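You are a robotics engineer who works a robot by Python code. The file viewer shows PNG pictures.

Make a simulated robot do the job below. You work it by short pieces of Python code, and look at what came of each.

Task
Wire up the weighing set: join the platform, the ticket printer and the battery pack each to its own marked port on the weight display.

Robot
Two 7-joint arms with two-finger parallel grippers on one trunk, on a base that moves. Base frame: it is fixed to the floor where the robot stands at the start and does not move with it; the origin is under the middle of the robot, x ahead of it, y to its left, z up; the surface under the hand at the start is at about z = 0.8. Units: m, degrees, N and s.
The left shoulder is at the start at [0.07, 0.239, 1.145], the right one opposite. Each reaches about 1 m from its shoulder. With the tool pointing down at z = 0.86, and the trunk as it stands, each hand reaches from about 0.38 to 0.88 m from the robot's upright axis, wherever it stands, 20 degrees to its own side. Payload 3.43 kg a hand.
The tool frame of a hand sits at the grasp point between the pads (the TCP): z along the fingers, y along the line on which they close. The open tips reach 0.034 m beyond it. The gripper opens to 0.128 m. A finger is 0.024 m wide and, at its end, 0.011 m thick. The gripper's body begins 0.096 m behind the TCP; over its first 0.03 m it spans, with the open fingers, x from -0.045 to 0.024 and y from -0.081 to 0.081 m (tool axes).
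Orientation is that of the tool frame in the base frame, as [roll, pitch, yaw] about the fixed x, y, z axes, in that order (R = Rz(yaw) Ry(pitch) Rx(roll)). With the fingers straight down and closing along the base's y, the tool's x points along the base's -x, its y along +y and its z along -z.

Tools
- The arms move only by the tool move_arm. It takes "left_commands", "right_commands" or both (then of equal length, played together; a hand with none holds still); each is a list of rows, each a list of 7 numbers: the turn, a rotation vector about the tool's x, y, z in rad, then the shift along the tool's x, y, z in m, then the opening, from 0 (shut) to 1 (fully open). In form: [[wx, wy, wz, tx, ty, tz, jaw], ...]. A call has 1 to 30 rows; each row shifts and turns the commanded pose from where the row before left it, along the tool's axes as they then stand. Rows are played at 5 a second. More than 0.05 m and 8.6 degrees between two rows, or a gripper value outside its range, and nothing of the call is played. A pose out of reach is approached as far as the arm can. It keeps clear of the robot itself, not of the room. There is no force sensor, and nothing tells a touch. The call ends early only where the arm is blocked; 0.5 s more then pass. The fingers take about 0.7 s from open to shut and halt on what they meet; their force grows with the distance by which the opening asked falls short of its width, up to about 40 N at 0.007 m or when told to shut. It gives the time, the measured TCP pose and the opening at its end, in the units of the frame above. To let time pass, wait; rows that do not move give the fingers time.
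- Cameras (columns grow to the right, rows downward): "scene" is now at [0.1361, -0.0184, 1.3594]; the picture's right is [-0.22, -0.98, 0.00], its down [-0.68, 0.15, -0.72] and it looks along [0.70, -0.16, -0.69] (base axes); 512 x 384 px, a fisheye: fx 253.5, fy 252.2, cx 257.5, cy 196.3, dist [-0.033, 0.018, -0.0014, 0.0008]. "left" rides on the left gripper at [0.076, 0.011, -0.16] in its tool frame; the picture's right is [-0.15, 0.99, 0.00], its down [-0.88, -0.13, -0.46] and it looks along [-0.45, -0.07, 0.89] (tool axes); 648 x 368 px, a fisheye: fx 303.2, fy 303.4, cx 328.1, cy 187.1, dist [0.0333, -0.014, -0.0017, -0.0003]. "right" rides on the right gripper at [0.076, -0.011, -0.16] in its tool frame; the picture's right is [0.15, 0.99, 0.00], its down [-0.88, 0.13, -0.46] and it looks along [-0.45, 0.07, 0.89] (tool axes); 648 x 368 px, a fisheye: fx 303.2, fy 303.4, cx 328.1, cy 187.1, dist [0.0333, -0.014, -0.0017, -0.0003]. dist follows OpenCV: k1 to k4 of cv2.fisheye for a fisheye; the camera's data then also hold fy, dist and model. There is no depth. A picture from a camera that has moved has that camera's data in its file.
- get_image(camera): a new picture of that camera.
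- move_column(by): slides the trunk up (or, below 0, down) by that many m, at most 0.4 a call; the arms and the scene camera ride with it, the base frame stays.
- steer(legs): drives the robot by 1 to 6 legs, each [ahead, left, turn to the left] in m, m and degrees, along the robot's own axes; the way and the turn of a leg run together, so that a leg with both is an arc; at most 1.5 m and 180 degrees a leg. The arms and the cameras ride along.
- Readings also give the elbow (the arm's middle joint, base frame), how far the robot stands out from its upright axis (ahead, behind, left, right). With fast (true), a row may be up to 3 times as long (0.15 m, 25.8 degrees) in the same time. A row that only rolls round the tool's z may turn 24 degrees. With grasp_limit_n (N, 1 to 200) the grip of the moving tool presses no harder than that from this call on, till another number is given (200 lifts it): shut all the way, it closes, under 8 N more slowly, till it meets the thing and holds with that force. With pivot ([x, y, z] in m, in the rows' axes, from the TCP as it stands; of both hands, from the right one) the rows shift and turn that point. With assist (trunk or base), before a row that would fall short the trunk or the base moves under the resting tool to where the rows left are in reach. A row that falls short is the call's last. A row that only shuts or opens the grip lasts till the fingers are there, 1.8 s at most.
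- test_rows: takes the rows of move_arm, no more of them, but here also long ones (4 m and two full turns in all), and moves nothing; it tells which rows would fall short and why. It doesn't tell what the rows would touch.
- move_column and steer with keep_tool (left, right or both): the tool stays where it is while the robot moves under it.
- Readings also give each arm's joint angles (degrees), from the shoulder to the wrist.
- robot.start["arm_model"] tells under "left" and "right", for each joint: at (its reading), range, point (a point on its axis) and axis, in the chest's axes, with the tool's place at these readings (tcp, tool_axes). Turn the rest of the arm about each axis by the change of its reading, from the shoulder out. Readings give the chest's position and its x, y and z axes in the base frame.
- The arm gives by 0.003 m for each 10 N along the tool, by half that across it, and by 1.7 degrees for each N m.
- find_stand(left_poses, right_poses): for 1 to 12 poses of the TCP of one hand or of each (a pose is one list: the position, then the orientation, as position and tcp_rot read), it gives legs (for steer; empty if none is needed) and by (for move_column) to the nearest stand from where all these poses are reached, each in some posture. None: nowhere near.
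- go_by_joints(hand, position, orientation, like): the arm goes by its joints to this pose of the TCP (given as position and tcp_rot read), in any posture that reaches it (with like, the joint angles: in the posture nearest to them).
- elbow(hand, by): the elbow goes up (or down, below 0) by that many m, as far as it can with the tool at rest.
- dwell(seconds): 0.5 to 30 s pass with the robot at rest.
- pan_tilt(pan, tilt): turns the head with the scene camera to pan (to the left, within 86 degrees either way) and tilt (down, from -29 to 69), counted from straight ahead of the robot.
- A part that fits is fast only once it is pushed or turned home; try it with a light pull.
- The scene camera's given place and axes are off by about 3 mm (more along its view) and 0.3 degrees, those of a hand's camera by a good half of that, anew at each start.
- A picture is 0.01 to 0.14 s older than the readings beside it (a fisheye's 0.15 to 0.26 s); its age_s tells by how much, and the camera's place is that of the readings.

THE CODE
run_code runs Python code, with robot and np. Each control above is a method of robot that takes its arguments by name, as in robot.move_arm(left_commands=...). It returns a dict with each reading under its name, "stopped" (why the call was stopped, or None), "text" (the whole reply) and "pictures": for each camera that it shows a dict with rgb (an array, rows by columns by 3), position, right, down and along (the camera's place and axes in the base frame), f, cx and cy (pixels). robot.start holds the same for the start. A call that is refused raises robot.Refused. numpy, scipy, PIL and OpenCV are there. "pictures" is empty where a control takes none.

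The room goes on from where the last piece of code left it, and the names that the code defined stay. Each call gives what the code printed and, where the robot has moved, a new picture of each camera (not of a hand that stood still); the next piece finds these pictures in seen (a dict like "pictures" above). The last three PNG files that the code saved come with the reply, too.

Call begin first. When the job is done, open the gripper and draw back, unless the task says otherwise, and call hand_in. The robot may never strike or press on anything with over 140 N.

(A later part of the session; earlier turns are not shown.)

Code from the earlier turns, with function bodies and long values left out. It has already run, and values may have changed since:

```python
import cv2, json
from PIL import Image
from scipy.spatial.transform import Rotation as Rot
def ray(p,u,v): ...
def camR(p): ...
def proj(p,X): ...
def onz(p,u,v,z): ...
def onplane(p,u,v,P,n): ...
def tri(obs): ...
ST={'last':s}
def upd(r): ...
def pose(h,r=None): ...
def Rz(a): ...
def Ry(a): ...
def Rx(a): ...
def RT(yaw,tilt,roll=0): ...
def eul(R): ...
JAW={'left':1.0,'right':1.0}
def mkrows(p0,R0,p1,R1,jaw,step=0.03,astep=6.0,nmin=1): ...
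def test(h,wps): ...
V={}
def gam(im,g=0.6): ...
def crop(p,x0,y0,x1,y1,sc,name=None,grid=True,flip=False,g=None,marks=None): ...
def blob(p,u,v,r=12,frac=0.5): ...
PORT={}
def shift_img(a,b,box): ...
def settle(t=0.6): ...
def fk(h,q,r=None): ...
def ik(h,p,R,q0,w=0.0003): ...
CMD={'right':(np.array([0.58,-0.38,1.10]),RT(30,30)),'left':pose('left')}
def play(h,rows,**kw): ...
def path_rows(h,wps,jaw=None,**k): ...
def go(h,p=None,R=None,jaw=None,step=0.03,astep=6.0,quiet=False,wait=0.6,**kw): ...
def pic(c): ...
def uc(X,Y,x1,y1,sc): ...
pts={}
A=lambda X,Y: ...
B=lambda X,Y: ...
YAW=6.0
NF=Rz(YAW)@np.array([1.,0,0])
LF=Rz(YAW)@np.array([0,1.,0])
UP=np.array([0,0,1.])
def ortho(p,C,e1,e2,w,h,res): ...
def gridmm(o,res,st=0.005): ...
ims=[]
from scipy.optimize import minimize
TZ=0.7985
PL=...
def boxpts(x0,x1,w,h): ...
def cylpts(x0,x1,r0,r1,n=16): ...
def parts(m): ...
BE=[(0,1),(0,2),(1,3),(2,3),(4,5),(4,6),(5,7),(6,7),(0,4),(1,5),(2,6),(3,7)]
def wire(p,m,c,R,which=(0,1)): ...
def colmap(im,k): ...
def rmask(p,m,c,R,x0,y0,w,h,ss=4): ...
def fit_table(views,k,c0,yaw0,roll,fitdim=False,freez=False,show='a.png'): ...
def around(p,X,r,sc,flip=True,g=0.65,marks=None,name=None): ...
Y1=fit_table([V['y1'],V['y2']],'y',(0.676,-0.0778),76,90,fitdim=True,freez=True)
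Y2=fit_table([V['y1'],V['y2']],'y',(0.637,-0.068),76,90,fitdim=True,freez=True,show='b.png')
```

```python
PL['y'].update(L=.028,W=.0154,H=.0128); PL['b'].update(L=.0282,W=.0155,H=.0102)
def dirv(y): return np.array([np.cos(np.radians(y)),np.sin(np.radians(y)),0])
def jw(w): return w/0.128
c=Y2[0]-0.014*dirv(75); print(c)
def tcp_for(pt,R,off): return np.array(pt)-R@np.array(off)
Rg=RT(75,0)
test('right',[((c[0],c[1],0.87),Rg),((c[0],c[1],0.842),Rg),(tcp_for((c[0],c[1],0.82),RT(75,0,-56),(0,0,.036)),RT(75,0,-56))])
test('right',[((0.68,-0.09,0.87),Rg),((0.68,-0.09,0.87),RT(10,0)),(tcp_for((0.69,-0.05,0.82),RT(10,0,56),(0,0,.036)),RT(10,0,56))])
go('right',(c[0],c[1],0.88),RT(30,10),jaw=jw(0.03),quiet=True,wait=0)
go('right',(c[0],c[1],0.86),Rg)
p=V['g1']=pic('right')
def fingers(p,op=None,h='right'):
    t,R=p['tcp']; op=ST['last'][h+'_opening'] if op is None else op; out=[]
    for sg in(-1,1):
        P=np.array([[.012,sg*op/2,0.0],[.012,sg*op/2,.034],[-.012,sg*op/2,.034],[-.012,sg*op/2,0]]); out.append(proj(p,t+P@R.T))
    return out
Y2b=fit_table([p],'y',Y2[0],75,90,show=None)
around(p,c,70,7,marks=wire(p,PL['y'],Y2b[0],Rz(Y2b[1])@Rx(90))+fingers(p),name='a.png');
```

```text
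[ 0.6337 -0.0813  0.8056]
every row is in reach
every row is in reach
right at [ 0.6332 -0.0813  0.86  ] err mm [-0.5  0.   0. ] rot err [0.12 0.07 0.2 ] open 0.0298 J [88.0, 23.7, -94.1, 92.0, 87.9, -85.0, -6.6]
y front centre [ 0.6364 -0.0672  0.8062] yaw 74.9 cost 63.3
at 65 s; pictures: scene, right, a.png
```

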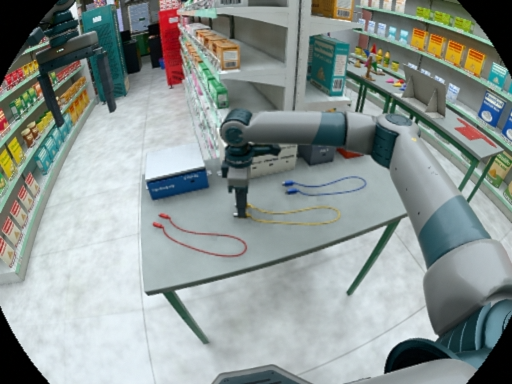

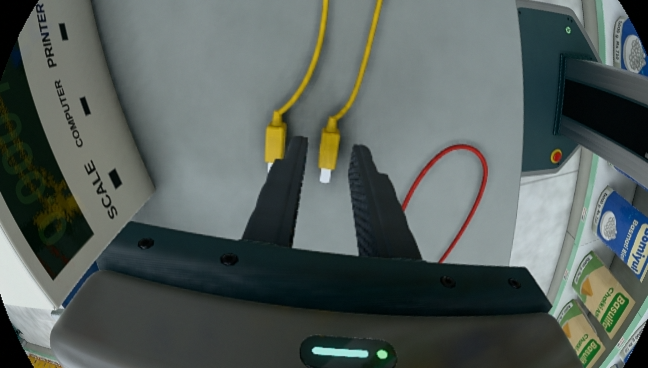

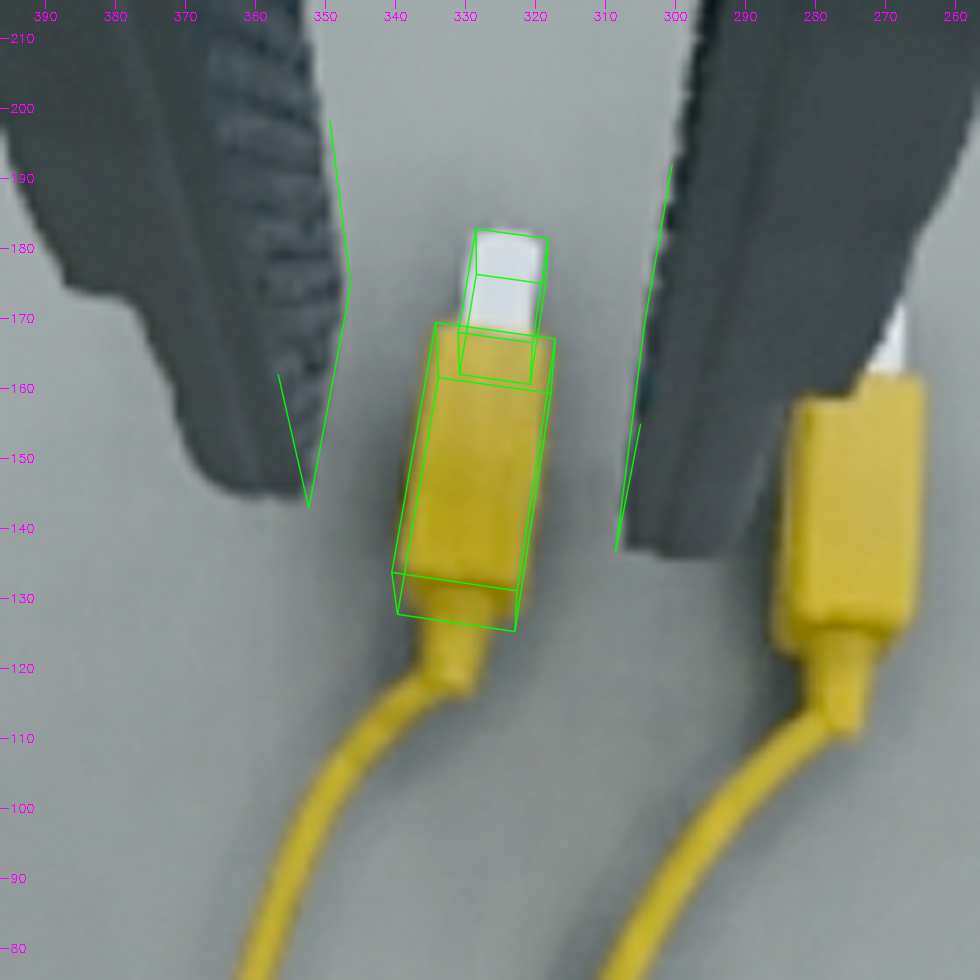

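```python
test('left',[((0.66,0.15,1.05),RT(-50,25)),((0.67,0.07,0.875),RT(-100,55))])
go('left',(0.66,0.17,1.05),RT(-50,25),wait=0)
go('left',(0.675,0.05,0.875),RT(-100,55))
c=Y2b[0]-0.014*dirv(75)
go('right',(c[0],c[1],TZ+0.0095+0.034),Rg,step=0.01)
p=pic('left'); pr=pic('right')
def fingers3(p,h='right'):
    t,R=pose(h); op=ST['last'][h+'_opening']; out=[]
    for sg in(-1,1):
        for x in(-.012,.012):
            P=np.array([[x,sg*op/2,0.0],[x,sg*op/2,.034],[x,sg*(op/2+.011),.034]]); out.append(proj(p,t+P@R.T))
    return out
around(p,c,60,8,marks=wire(p,PL['y'],Y2b[0],Rz(Y2b[1])@Rx(90))+fingers3(p),name='a.png',g=0.9);
```

```text
every row is in reach
left at [0.6586 0.1711 1.0528] err mm [-1.4  1.1  2.8] rot err [-0.27  0.01  0.02] open 0.1279 J [98.1, 44.3, -82.2, 102.8, 94.6, -76.8, 9.7]
left at [0.673  0.0516 0.8762] err mm [-2.   1.6  1.2] rot err [-0.29  0.11 -0.08] open 0.1279 J [67.1, 31.5, -69.3, 76.1, 119.3, -67.2, -69.1]
right at [ 0.633  -0.0829  0.8419] err mm [ 0.2 -2.2 -0.1] rot err [0.12 0.07 0.2 ] open 0.0298 J [86.5, 23.7, -94.7, 91.9, 86.4, -83.8, -6.5]
at 73 s; pictures: scene, right, left, a.png
```

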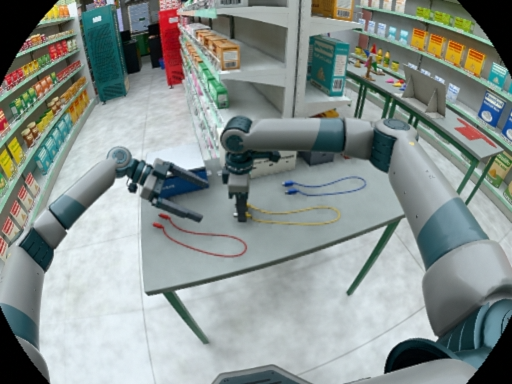

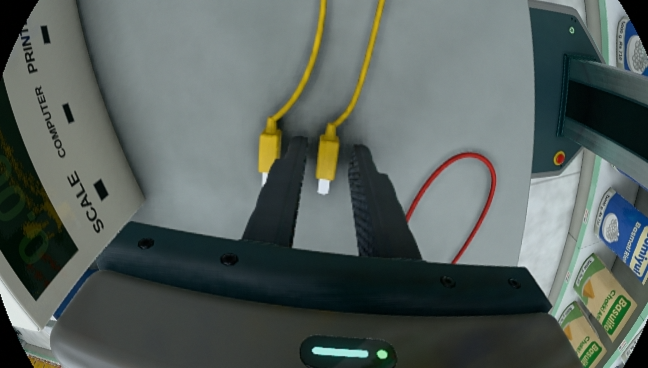

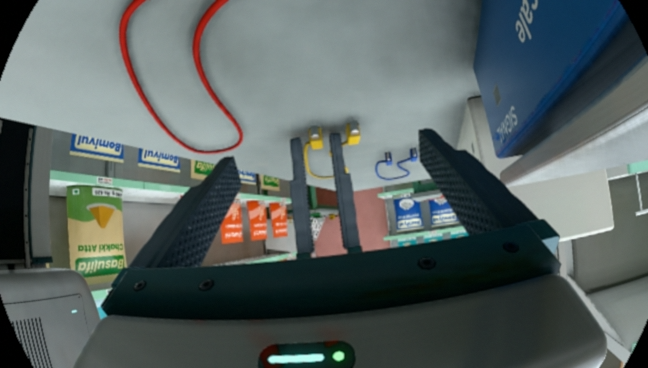

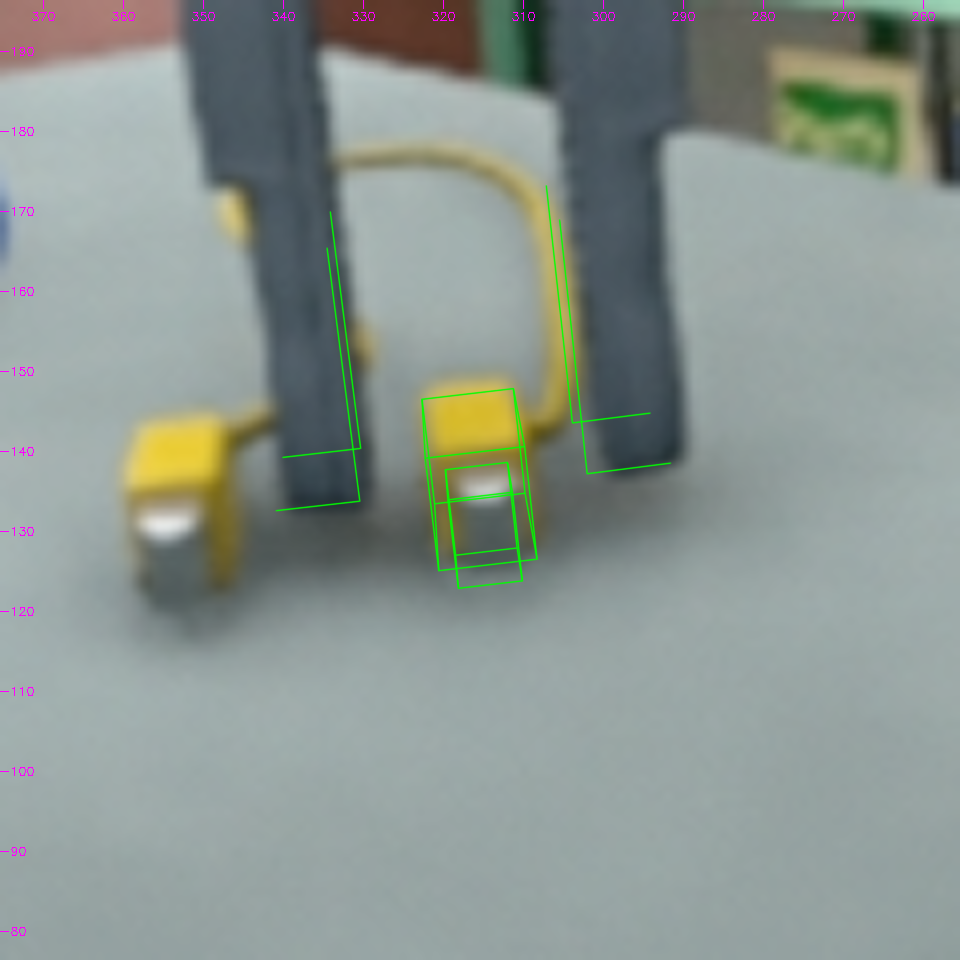

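```python
def grip(h,jaw,**kw):
    JAW[h]=jaw; r=play(h,[[0,0,0,0,0,0,jaw]],**kw); r=settle(0.5); print(h,'opening',r[h+'_opening']); return r[h+'_opening']
def go_pivot(h,pt1,R1,off,astep=5.0,step=0.02,wait=0.6,jaw=None):
    if jaw is not None: JAW[h]=jaw
    p0,R0=CMD[h]; off=np.array(off,float); pt0=p0+R0@off; pt1=pt0 if pt1 is None else np.array(pt1,float)
    w=Rot.from_matrix(R0.T@R1).as_rotvec()
    n=max(1,int(np.ceil(np.linalg.norm(pt1-pt0)/step)),int(np.ceil(np.degrees(np.linalg.norm(w))/astep)))
    wps=[]
    for i in range(1,n+1):
        R=R0@Rot.from_rotvec(w*i/n).as_matrix(); wps.append((pt0+(pt1-pt0)*i/n-R@off,R))
    r=play(h,path_rows(h,wps,step=0.045,astep=8.4)); st=r['stopped']
    if wait: r=settle(wait)
    q,Q=pose(h); print(h,'pivot at',q+Q@off,'err mm',np.round((q+Q@off-pt1)*1000,1),'rot err',np.round(np.degrees(Rot.from_matrix(Q@R1.T).as_rotvec()),2),'open',r[h+'_opening'],'J',r[h+'_joint angles'])
    return st
grip('right',0,grasp_limit_n=15)
TIP=np.array([0,0,.034])
go('right',CMD['right'][0]+[0,0,.018],step=0.01)
go_pivot('right',(c[0],c[1],TZ+0.028),RT(75,0,-55),TIP)
p=pic('left');around(p,c,60,8,marks=fingers3(p),name='a.png',g=0.9);
```

```text
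right opening 0.0122
right at [ 0.6327 -0.081   0.8596] err mm [-0.1 -0.3 -0.4] rot err [-0.19  0.05  0.1 ] open 0.0122 J [87.7, 23.6, -93.8, 92.1, 87.3, -85.3, -6.4]
right pivot at [ 0.632  -0.0799  0.8271] err mm [-0.8  0.8  0.6] rot err [-0.04  0.22 -0.4 ] open 0.0122 J [87.4, 16.1, -114.3, 122.0, 29.7, -104.3, 36.8]
at 81 s; pictures: scene, right, a.png
```

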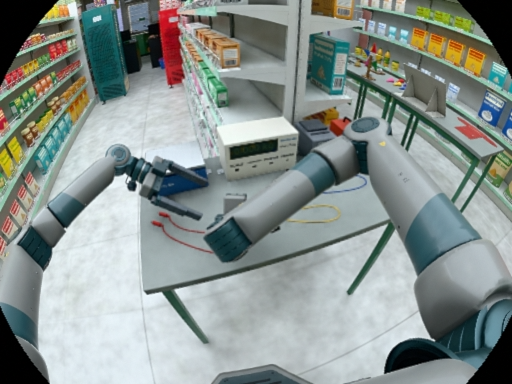

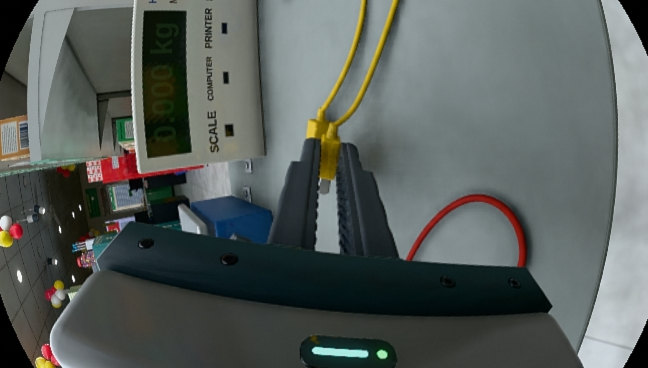

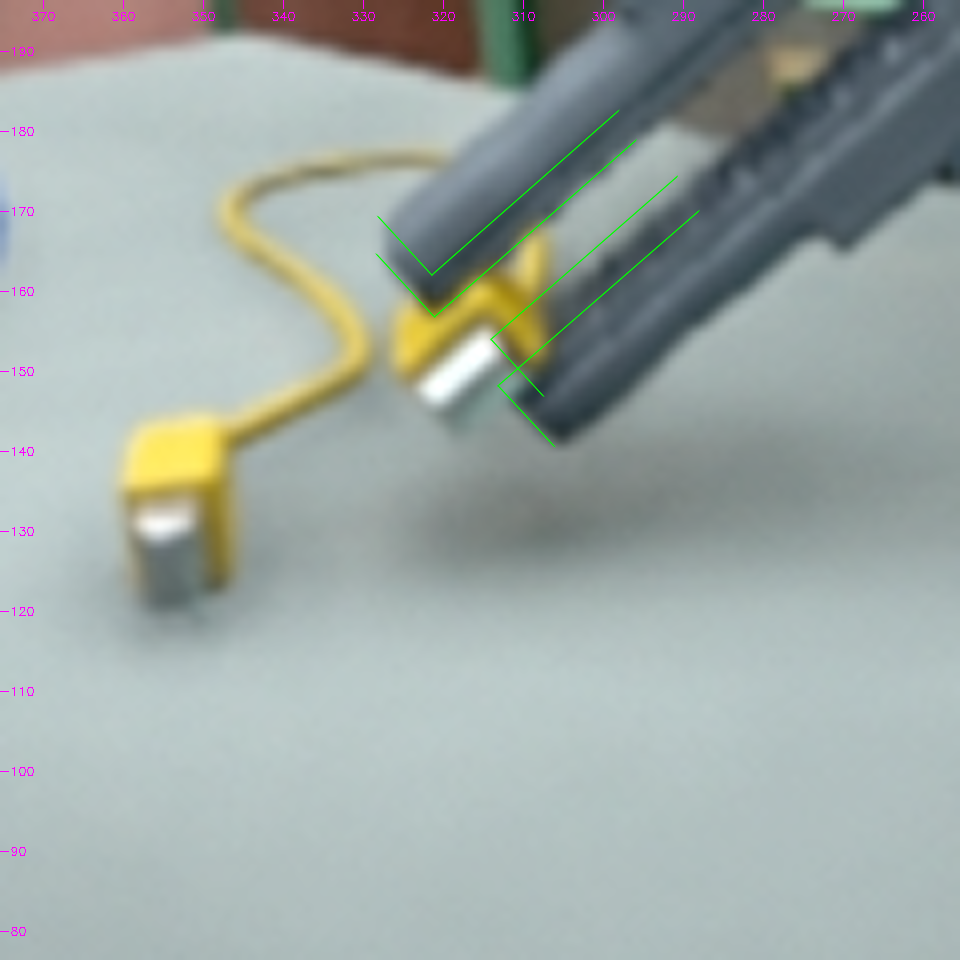

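```python
go_pivot('right',(c[0],c[1],TZ+0.0155),RT(75,0,-55),TIP,step=0.005)
o=[around(pic('left'),c,40,6,g=0.9)]
p0,R0=CMD['right']
go('right',p0-R0[:,1]*0.0015,jaw=jw(0.017))
o.append(around(pic('left'),c,40,6,g=0.9))
go('right',CMD['right'][0]+Rz(75)@np.array([0,0.014,0.001]),step=0.004)
o.append(around(pic('left'),c,40,6,g=0.9))
Image.fromarray(np.hstack(o)).save('a.png')
```

```text
right pivot at [ 0.6333 -0.0803  0.814 ] err mm [ 0.5  0.4 -0. ] rot err [-0.1   0.03 -0.3 ] open 0.0122 J [86.1, 15.8, -115.1, 121.0, 28.2, -104.0, 37.1]
right at [ 0.6074 -0.0741  0.8354] err mm [ 0.7 -0.4  0.7] rot err [-0.  0.  0.] open 0.0166 J [86.4, 16.1, -115.0, 121.2, 28.1, -103.6, 36.8]
right at [ 0.5929 -0.0713  0.8362] err mm [-0.3 -1.2  0.5] rot err [-0.07  0.12  0.1 ] open 0.0168 J [85.7, 15.4, -114.7, 123.0, 28.4, -106.0, 37.8]
at 85 s; pictures: scene, right, a.png
```

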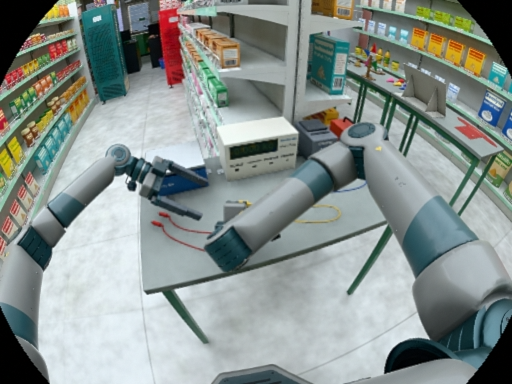

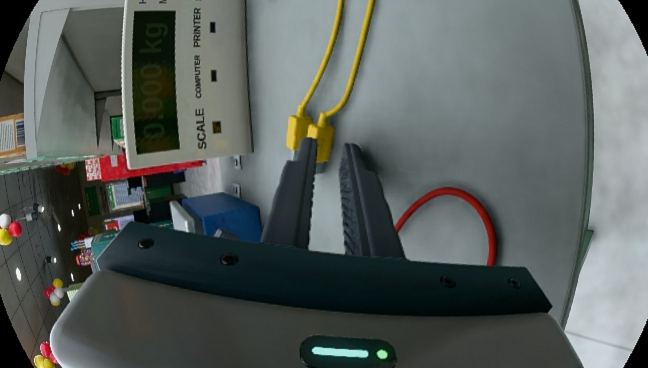

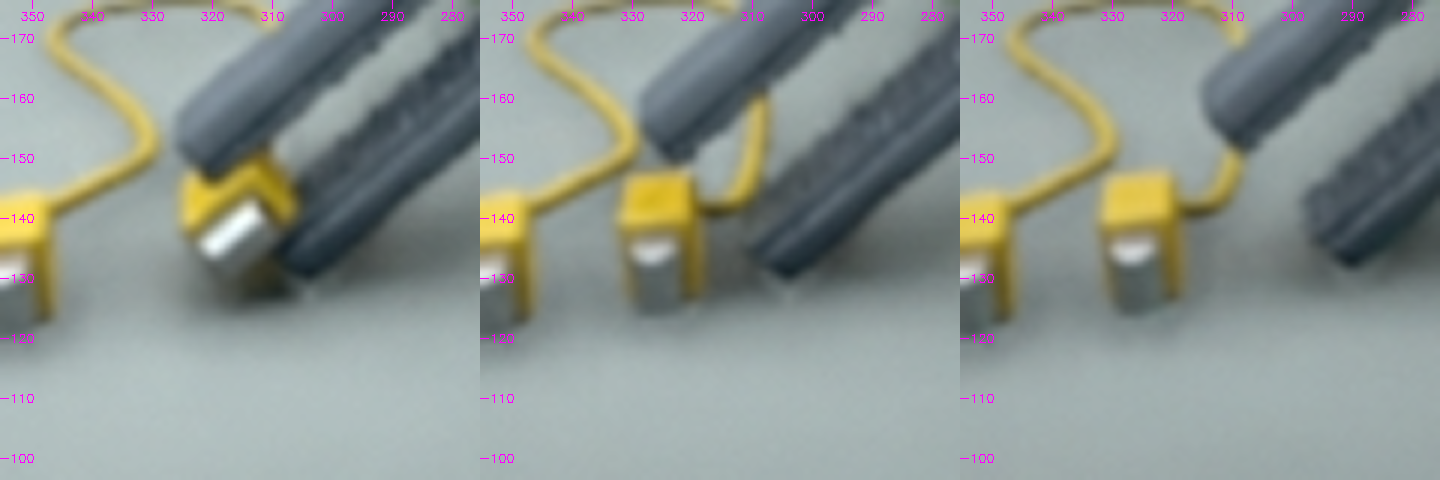

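```python
go('right',CMD['right'][0]+[0,0,.03],wait=0,quiet=True)
go_pivot('right',(0.635,-0.083,TZ+0.03),RT(75,0),TIP,jaw=jw(0.045))
p=pic('right'); pl=pic('left')
Y2b=fit_table([p],'y',(0.644,-0.069),75,90,show=None)
Y1b=fit_table([p],'y',Y1[0],75,90,show=None)
Image.fromarray(np.hstack([around(q,Y2b[0],50,7,marks=wire(q,PL['y'],Y2b[0],Rz(Y2b[1])@Rx(90))) for q in(p,pl)])).save('a.png')
```

```text
right pivot at [ 0.6344 -0.0824  0.8288] err mm [-0.6  0.6  0.3] rot err [ 0.17  0.26 -0.1 ] open 0.0454 J [88.3, 23.9, -93.0, 91.8, 88.4, -86.2, -6.9]
y front centre [ 0.6477 -0.0717  0.8062] yaw 70.7 cost 62.0 
y front centre [ 0.6798 -0.0897  0.8062] yaw 52.1 cost 237.8
at 90 s; pictures: scene, right, a.png
```

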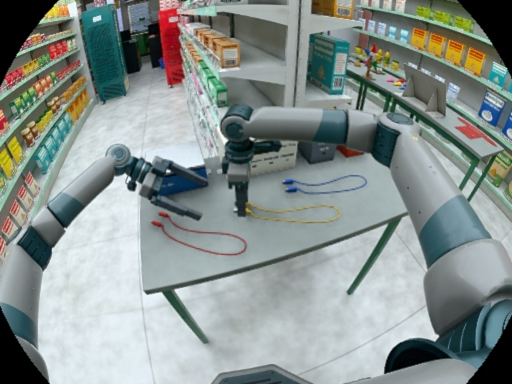

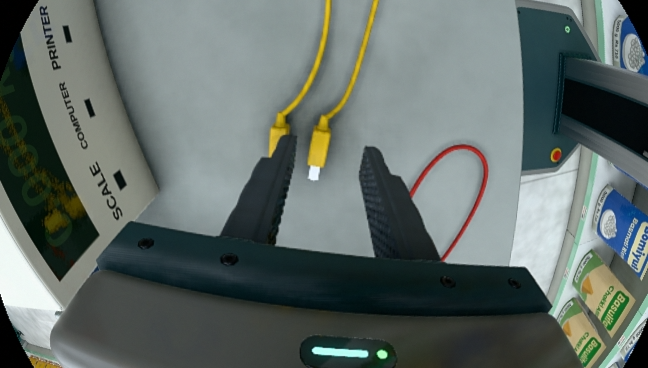

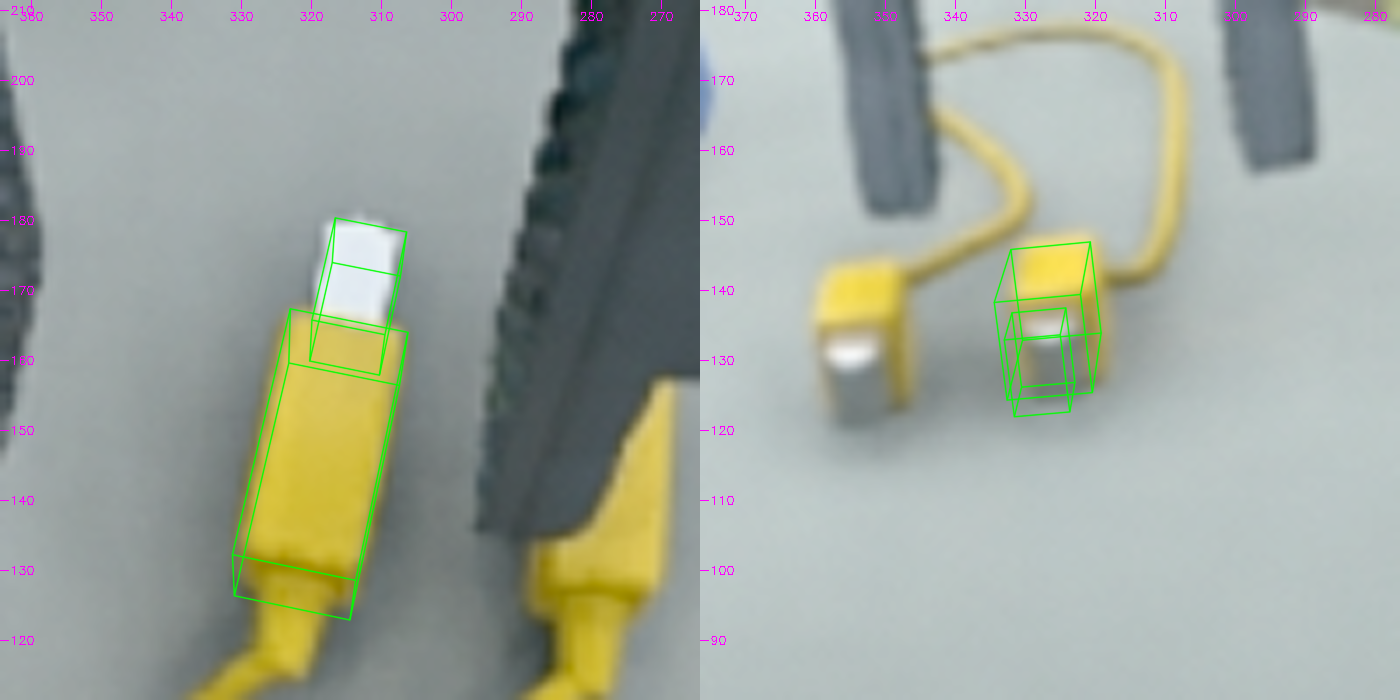

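```python
def tip_pose(c,yaw,sg,Hh,lat,z,op):
    # sg=+1: tip the plug to its left; finger on its right side does the push
    l=Rz(yaw)@np.array([0,1.,0]); piv=np.array([c[0],c[1],TZ])+sg*l*Hh/2
    return piv+sg*l*(lat+op/2)+[0,0,z+0.034]
yaw=72; c=np.array([0.6470,-0.0717,0])-0.014*dirv(yaw); op=0.045
go('right',tip_pose(c,yaw,1,.012,-.0148,.022,op),RT(yaw,0),step=.01)
go('right',tip_pose(c,yaw,1,.012,-.0148,.007,op),step=.005)
o=[around(pic('left'),c+[0,0,.81],35,6,g=0.9)]
for lat,z in [(-.012,.007),(-.008,.013),(-.0015,.017),(.004,.0175),(.010,.0165)]:
    go('right',tip_pose(c,yaw,1,.012,lat,z,op),step=.002,quiet=True,wait=.5)
    o.append(around(pic('left'),c+[0,0,.81],35,6,g=0.9))
Image.fromarray(np.vstack([np.hstack(o[:3]),np.hstack(o[3:])])).save('a.png')
```

```text
right at [ 0.6296 -0.0804  0.8551] err mm [-0.   0.4  0.6] rot err [ 0.19  0.25 -0.1 ] open 0.0454 J [87.7, 23.9, -93.2, 92.8, 87.7, -85.8, -2.8]
right at [ 0.6283 -0.0809  0.8396] err mm [-1.3 -0.1  0.1] rot err [ 0.19  0.25 -0.1 ] open 0.0454 J [86.4, 23.8, -93.7, 92.5, 86.5, -84.8, -2.9]
at 101 s; pictures: scene, right, a.png
```

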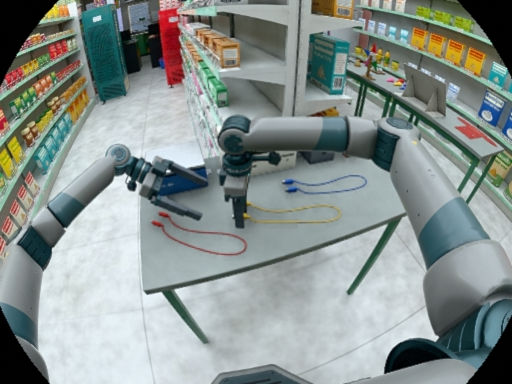

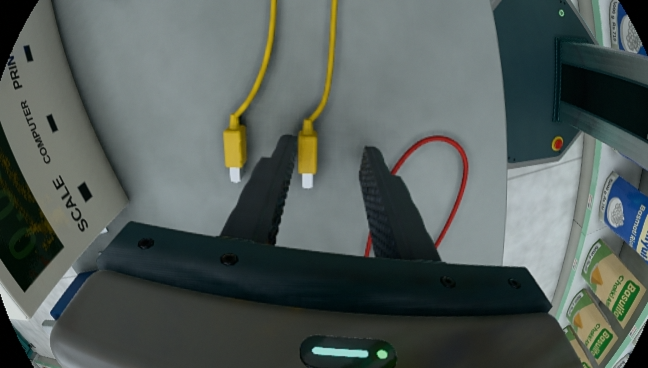

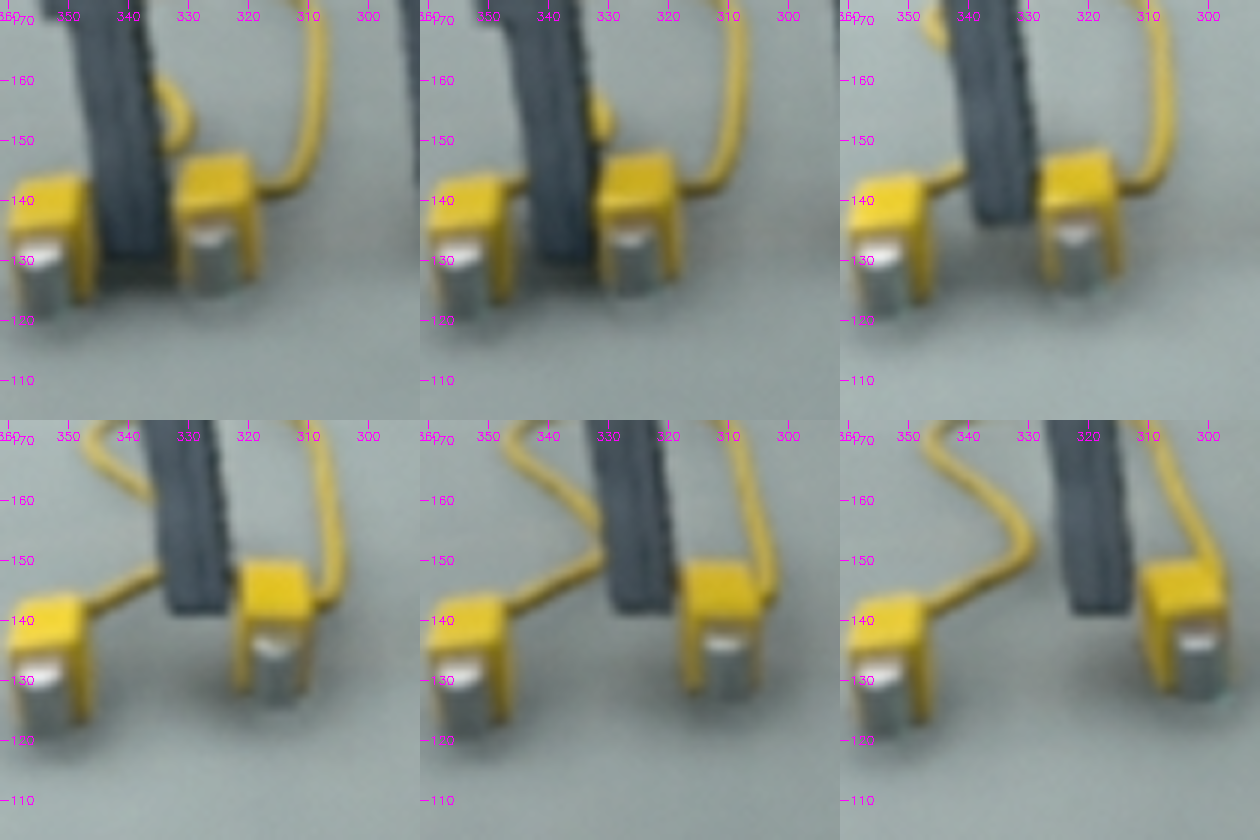

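```python
TZ=0.7995
go('right',CMD['right'][0]+[0,0,.04],wait=0,quiet=True)
go('right',(0.62,-0.27,0.97),RT(55,22),jaw=jw(0.04))
psi=75; F=np.array([0.6768,-0.0773,TZ+.0075])
RA=RT(psi-180,0); pA=F+0.014*dirv(psi); pA[2]=TZ+.003+.034
offA=RA.T@(F-pA); print(offA)
for ps in (75,55,30):
    RA2=RT(ps-180,0,90); pA2=tcp_for((0.66,-0.05,0.93),RA2,offA)
    q0=ik('left',pA,RA,ST['last']['left_joint angles']); q1=ik('left',pA2,RA2,q0[0]); print(q0,q1,fk('left',q1[0])[2][3])
    test('left',[(pA+[0,0,.05],RA),(pA,RA),(pA+[0,0,.13],RA),(pA2,RA2)])
```

```text
right at [ 0.6232 -0.2688  0.9712] err mm [3.2 1.2 1.2] rot err [ 0.24  0.17 -0.09] open 0.0415 J [88.0, 56.7, -80.1, 107.7, 93.0, -76.0, -4.0]
[-0.014  -0.      0.0295]
(array([ 86.,   2., -96.,  64.,  89., -83., -42.]), 0.0) (array([  70.,   21., -105.,  119.,  -28.,  -88.,    9.]), 0.0) [0.454  0.3625 0.9984]
every row is in reach
(array([ 86.,   2., -96.,  64.,  89., -83., -42.]), 0.0) (array([ 28.,  22., -47., 118.,  -7., -37., -50.]), 0.0) [0.2808 0.3769 0.7988]
every row is in reach
(array([ 86.,   2., -96.,  64.,  89., -83., -42.]), 0.0) (array([ 49.,  36., -66., 106.,  47.,  -5., -79.]), 0.0) [0.354  0.4661 0.9182]
every row is in reach
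at 106 s; pictures: scene, right
```

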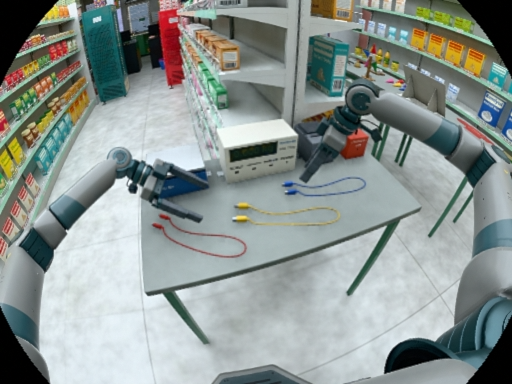

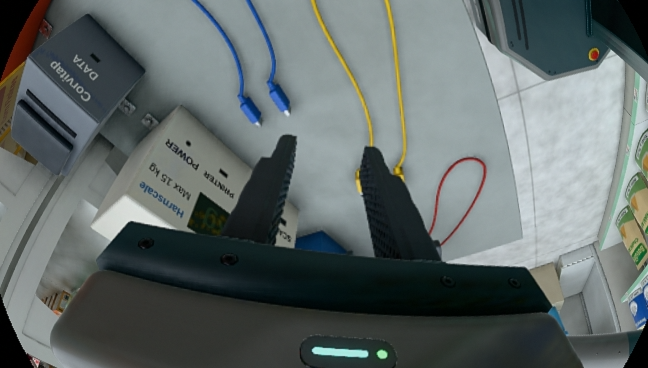

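```python
go('left',(0.675,0.03,0.92),RT(-102,30),jaw=jw(0.026),wait=0,quiet=True)
go('left',pA+[0,0,.025],RA)
p=pic('left')
Y1c=fit_table([p],'y',F,75,90,show=None)
around(p,F,60,8,marks=wire(p,PL['y'],Y1c[0],Rz(Y1c[1])@Rx(90))+fingers(p,h='left'),name='a.png',g=.9);
```

```text
left at [ 0.6788 -0.065   0.8633] err mm [-1.6 -1.2  1.8] rot err [-0.19  0.05 -0.  ] open 0.0262 J [89.0, 2.6, -95.8, 67.1, 91.3, -83.9, -40.6]
y front centre [ 0.6741 -0.0762  0.8072] yaw 75.8 cost 38.0
at 111 s; pictures: scene, left, a.png
```

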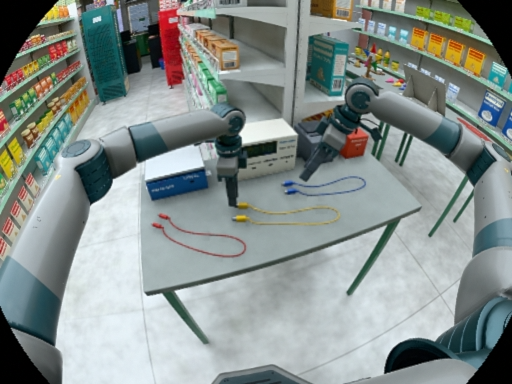

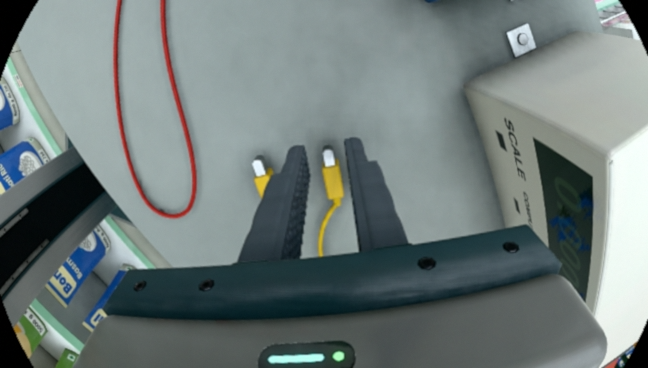

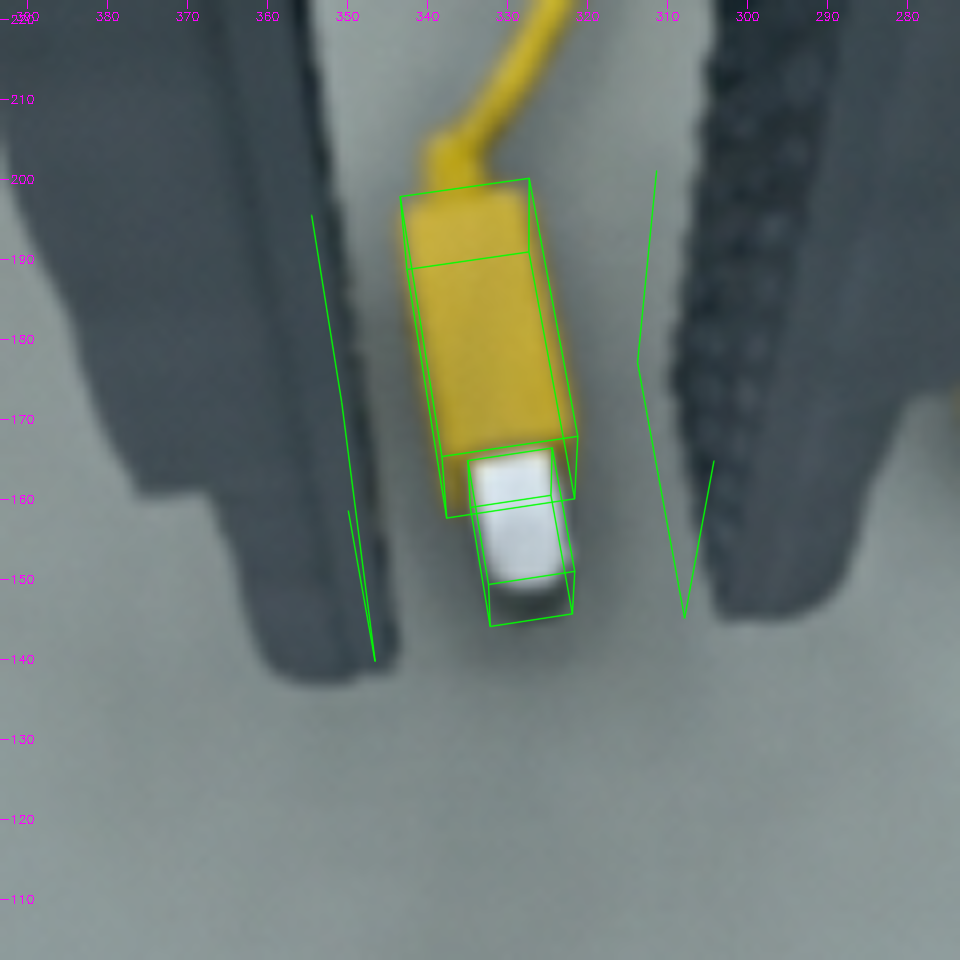

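```python
LOG=[]
_pic0=pic
def pic(c):
    p=_pic0(c)
    if c in('left','right'): LOG.append((c,p['tcp'],p['cmd'],np.array(p['position']),camR(p)))
    return p
go('left',pA+[0,0.0005,0],step=0.008)
p=pic('left'); o=[around(p,F,40,8,g=.9)]
grip('left',0,grasp_limit_n=20)
p=pic('left'); o.append(around(p,F,40,8,g=.9))
go('left',pA+[0,0,.03],step=0.01)
Image.fromarray(np.hstack(o)).save('a.png')
```

```text
left at [ 0.6791 -0.0647  0.8385] err mm [-1.3 -1.4  2. ] rot err [-0.19  0.05 -0.  ] open 0.0262 J [87.0, 2.4, -96.3, 66.2, 89.8, -82.5, -40.9]
left opening 0.0066
left at [ 0.6786 -0.0636  0.8666] err mm [-1.8  0.2  0.1] rot err [ 0.03  0.1  -0.1 ] open 0.0066 J [88.9, 2.6, -94.7, 66.8, 90.9, -85.1, -40.7]
at 117 s; pictures: scene, left, a.png
```

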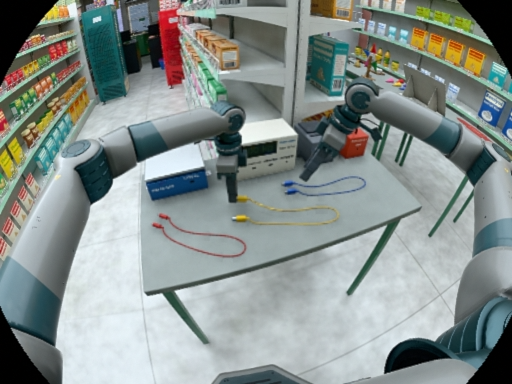

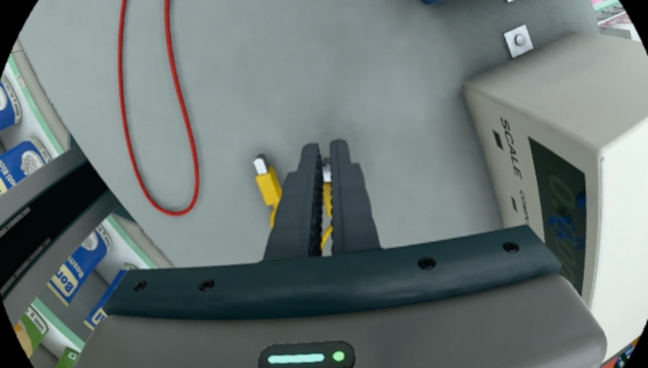

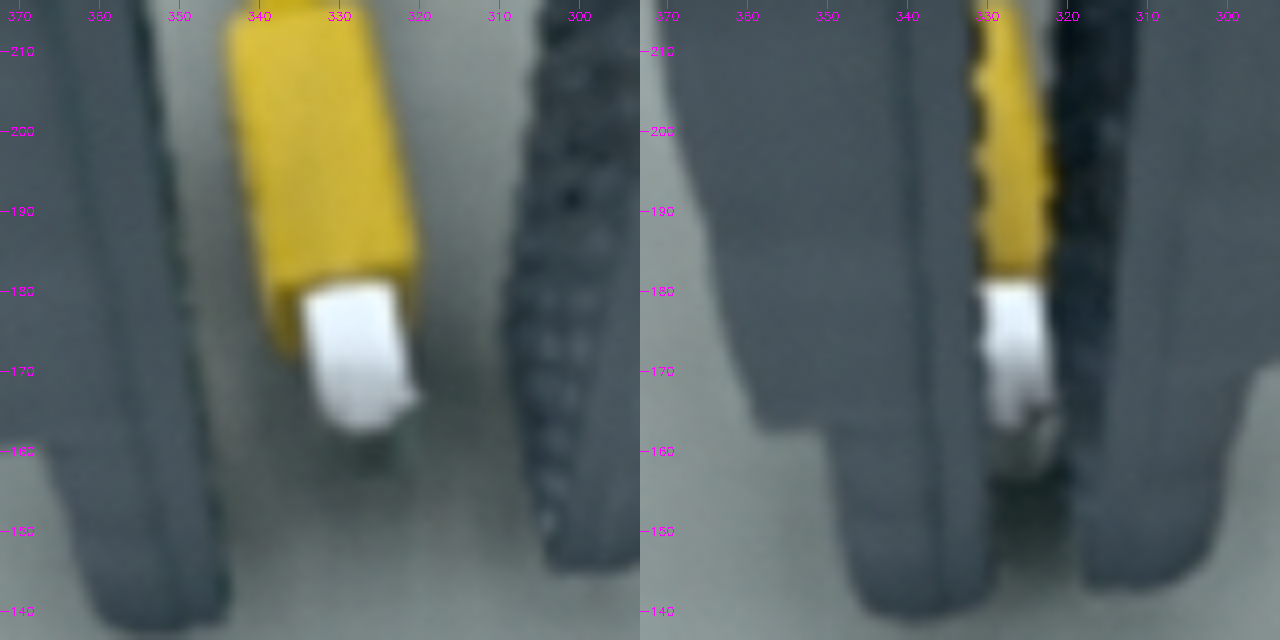

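```python
HO=np.array([0.66,-0.06,0.93]); ps=70
go('left',pA+[-0.01,0,.125],step=0.025,wait=0)
go_pivot('left',HO,RT(ps-180,0,90),offA,astep=6)
print(ST['last']['left_elbow'])
TB=25
RB=RT(ps,TB)
def off_front(tilt,ahead,up):
    a=np.radians(tilt); return np.array([-.012,0,.034])+ahead*np.array([-np.cos(a),0,np.sin(a)])+up*np.array([-np.sin(a),0,-np.cos(a)])
offB=off_front(TB,0.004,0.003); print(offB)
pB=tcp_for(HO,RB,offB)
go('right',pB-RB[:,2]*0.08+[0,0,0.0],RB,jaw=jw(0.035))
test('right',[(pB,RB)])
```

```text
left at [ 0.668  -0.0633  0.9637] err mm [-2.4  0.5  2.2] rot err [ 0.03  0.1  -0.1 ] open 0.0066 J [95.6, 3.5, -91.4, 69.7, 95.6, -90.9, -38.9]
left pivot at [ 0.6588 -0.0584  0.9299] err mm [-1.2  1.6 -0.1] rot err [-0.12  0.26 -0.2 ] open 0.0066 J [76.9, 20.4, -113.1, 119.9, -26.8, -85.9, 16.8]
[0.4667, 0.3604, 1.0454]
[-0.0169  0.      0.033 ]
right at [ 0.6393 -0.1205  1.0249] err mm [ 0.9 -1.2 -0.3] rot err [ 0.09 -0.03 -0.2 ] open 0.0377 J [93.0, 40.0, -79.6, 101.8, 97.9, -76.6, -7.6]
every row is in reach
at 126 s; pictures: scene, right, left
```

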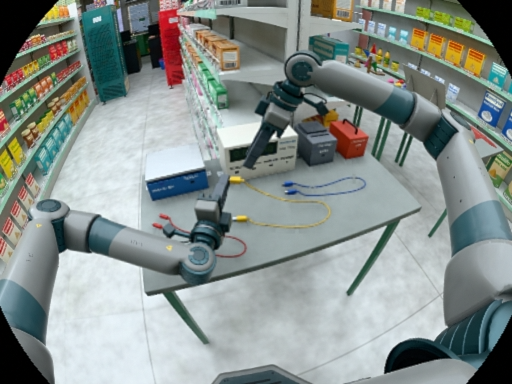

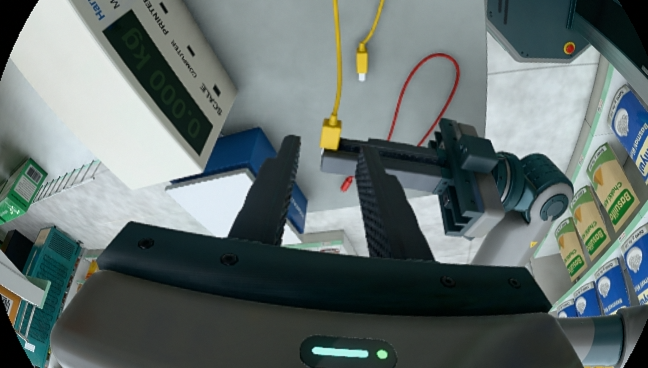

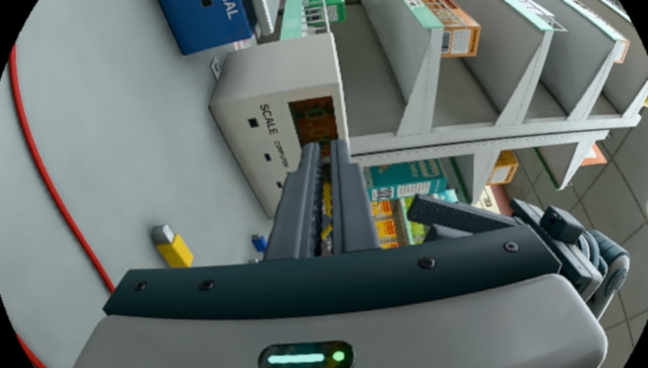

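```python
h1=pic('right')
go('right',pB-RB[:,2]*0.03)
h2=pic('right')
for k in('b1','b2','y1','y2','g1'): LOG.append(('right',V[k]['tcp'],V[k]['cmd'],np.array(V[k]['position']),camR(V[k])))
pic('left')
MOUNT={}
for h in('left','right'):
    T=[(t[1].T@(c-t[0]),t[1].T@Rc) for n,t,cm,c,Rc in LOG if n==h]
    print(h,np.array([a for a,b in T])*1000, np.array([np.degrees(Rot.from_matrix(b).as_rotvec()) for a,b in T]))
    MOUNT[h]=(np.mean([a for a,b in T],0),Rot.from_matrix([b for a,b in T]).mean().as_matrix())
RP=Rz(ps)
Image.fromarray(np.hstack([around(q,HO,45,7,marks=wire(q,PL['y'],HO,RP)+fingers(q)) for q in(h1,h2)])).save('a.png')
```

```text
right at [ 0.6469 -0.0994  0.9806] err mm [ 1.2 -0.   0.7] rot err [ 0.13  0.05 -0.26] open 0.0354 J [89.1, 37.7, -81.0, 101.0, 93.7, -73.4, -6.8]
left [[  77.128    10.9672 -159.8702]
 [  76.4421   11.129  -159.7533]
 [  74.8922   13.2831 -159.5093]] [[-20.0309 -23.2795  96.324 ]
 [-19.8339 -23.335   96.2214]
 [-19.8655 -23.2483  96.5013]]
right [[  75.1343  -11.8184 -160.4206]
 [  75.0931  -11.485  -159.9799]
 [  74.7982  -10.688  -160.295 ]
 [  74.9508   -9.8172 -160.2195]
 [  75.7485  -12.0512 -159.0153]
 [  75.5098  -11.1693 -158.5151]
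 [  74.7391  -10.9563 -160.2501]] [[-22.3463 -19.268   79.9315]
 [-22.3839 -19.2317  79.7147]
 [-22.2571 -19.2529  79.9162]
 [-22.1356 -19.3552  80.0366]
 [-22.2742 -19.3572  80.0633]
 [-22.2195 -19.2329  79.9419]
 [-22.3166 -19.2509  79.9905]]
at 127 s; pictures: scene, right, a.png
```

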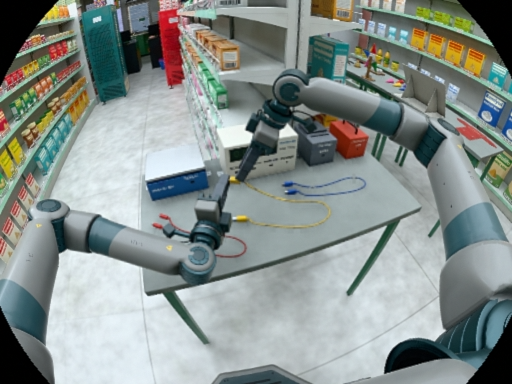

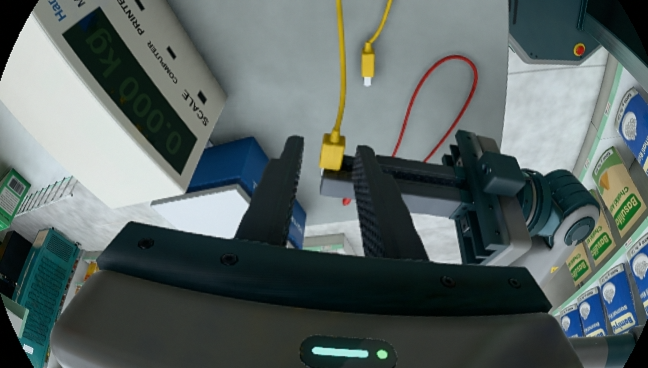

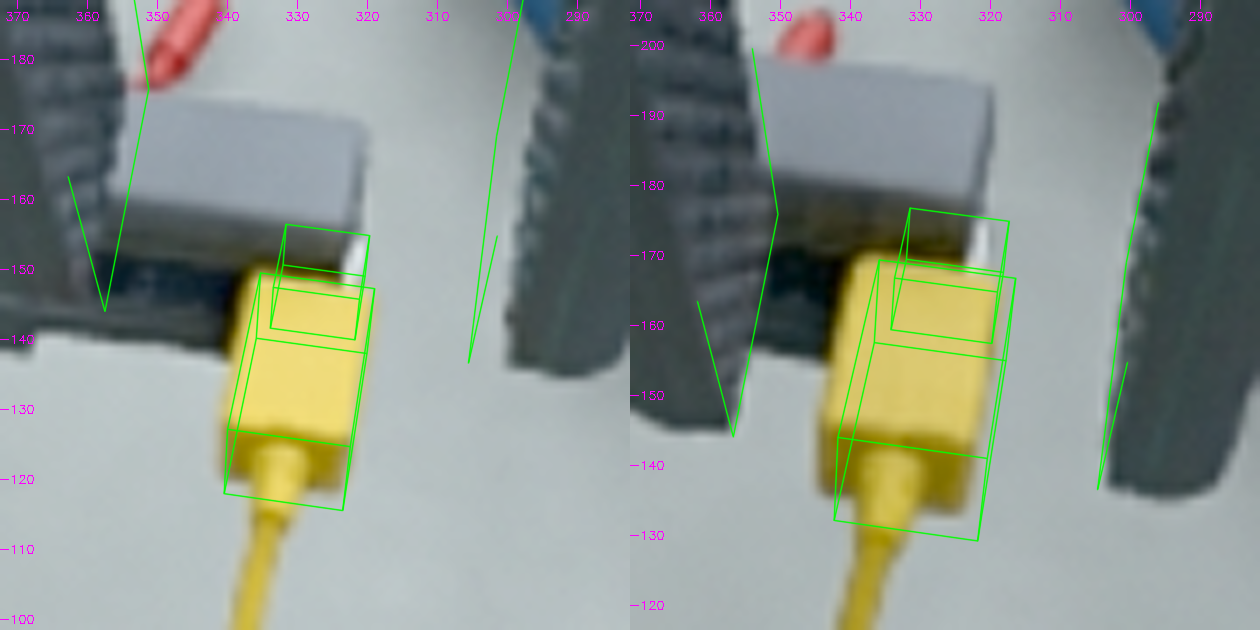

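```python
Fp=HO+Rz(ps)@np.array([.001,.0013,0])
pB=tcp_for(Fp,RB,offB)
go('right',pB,step=0.008)
p=pic('right'); ps_=pic('scene')
Image.fromarray(np.hstack([around(p,HO,45,7,marks=wire(p,PL['y'],Fp,RP)+fingers(p)),around(ps_,HO,21,15,flip=False,g=1)])).save('a.png')
```

```text
right at [ 0.6498 -0.087   0.9549] err mm [ 0.7 -0.9  2.2] rot err [ 0.13  0.05 -0.26] open 0.0354 J [86.8, 36.2, -81.9, 100.5, 91.1, -71.5, -6.2]
at 129 s; pictures: scene, right, a.png
```

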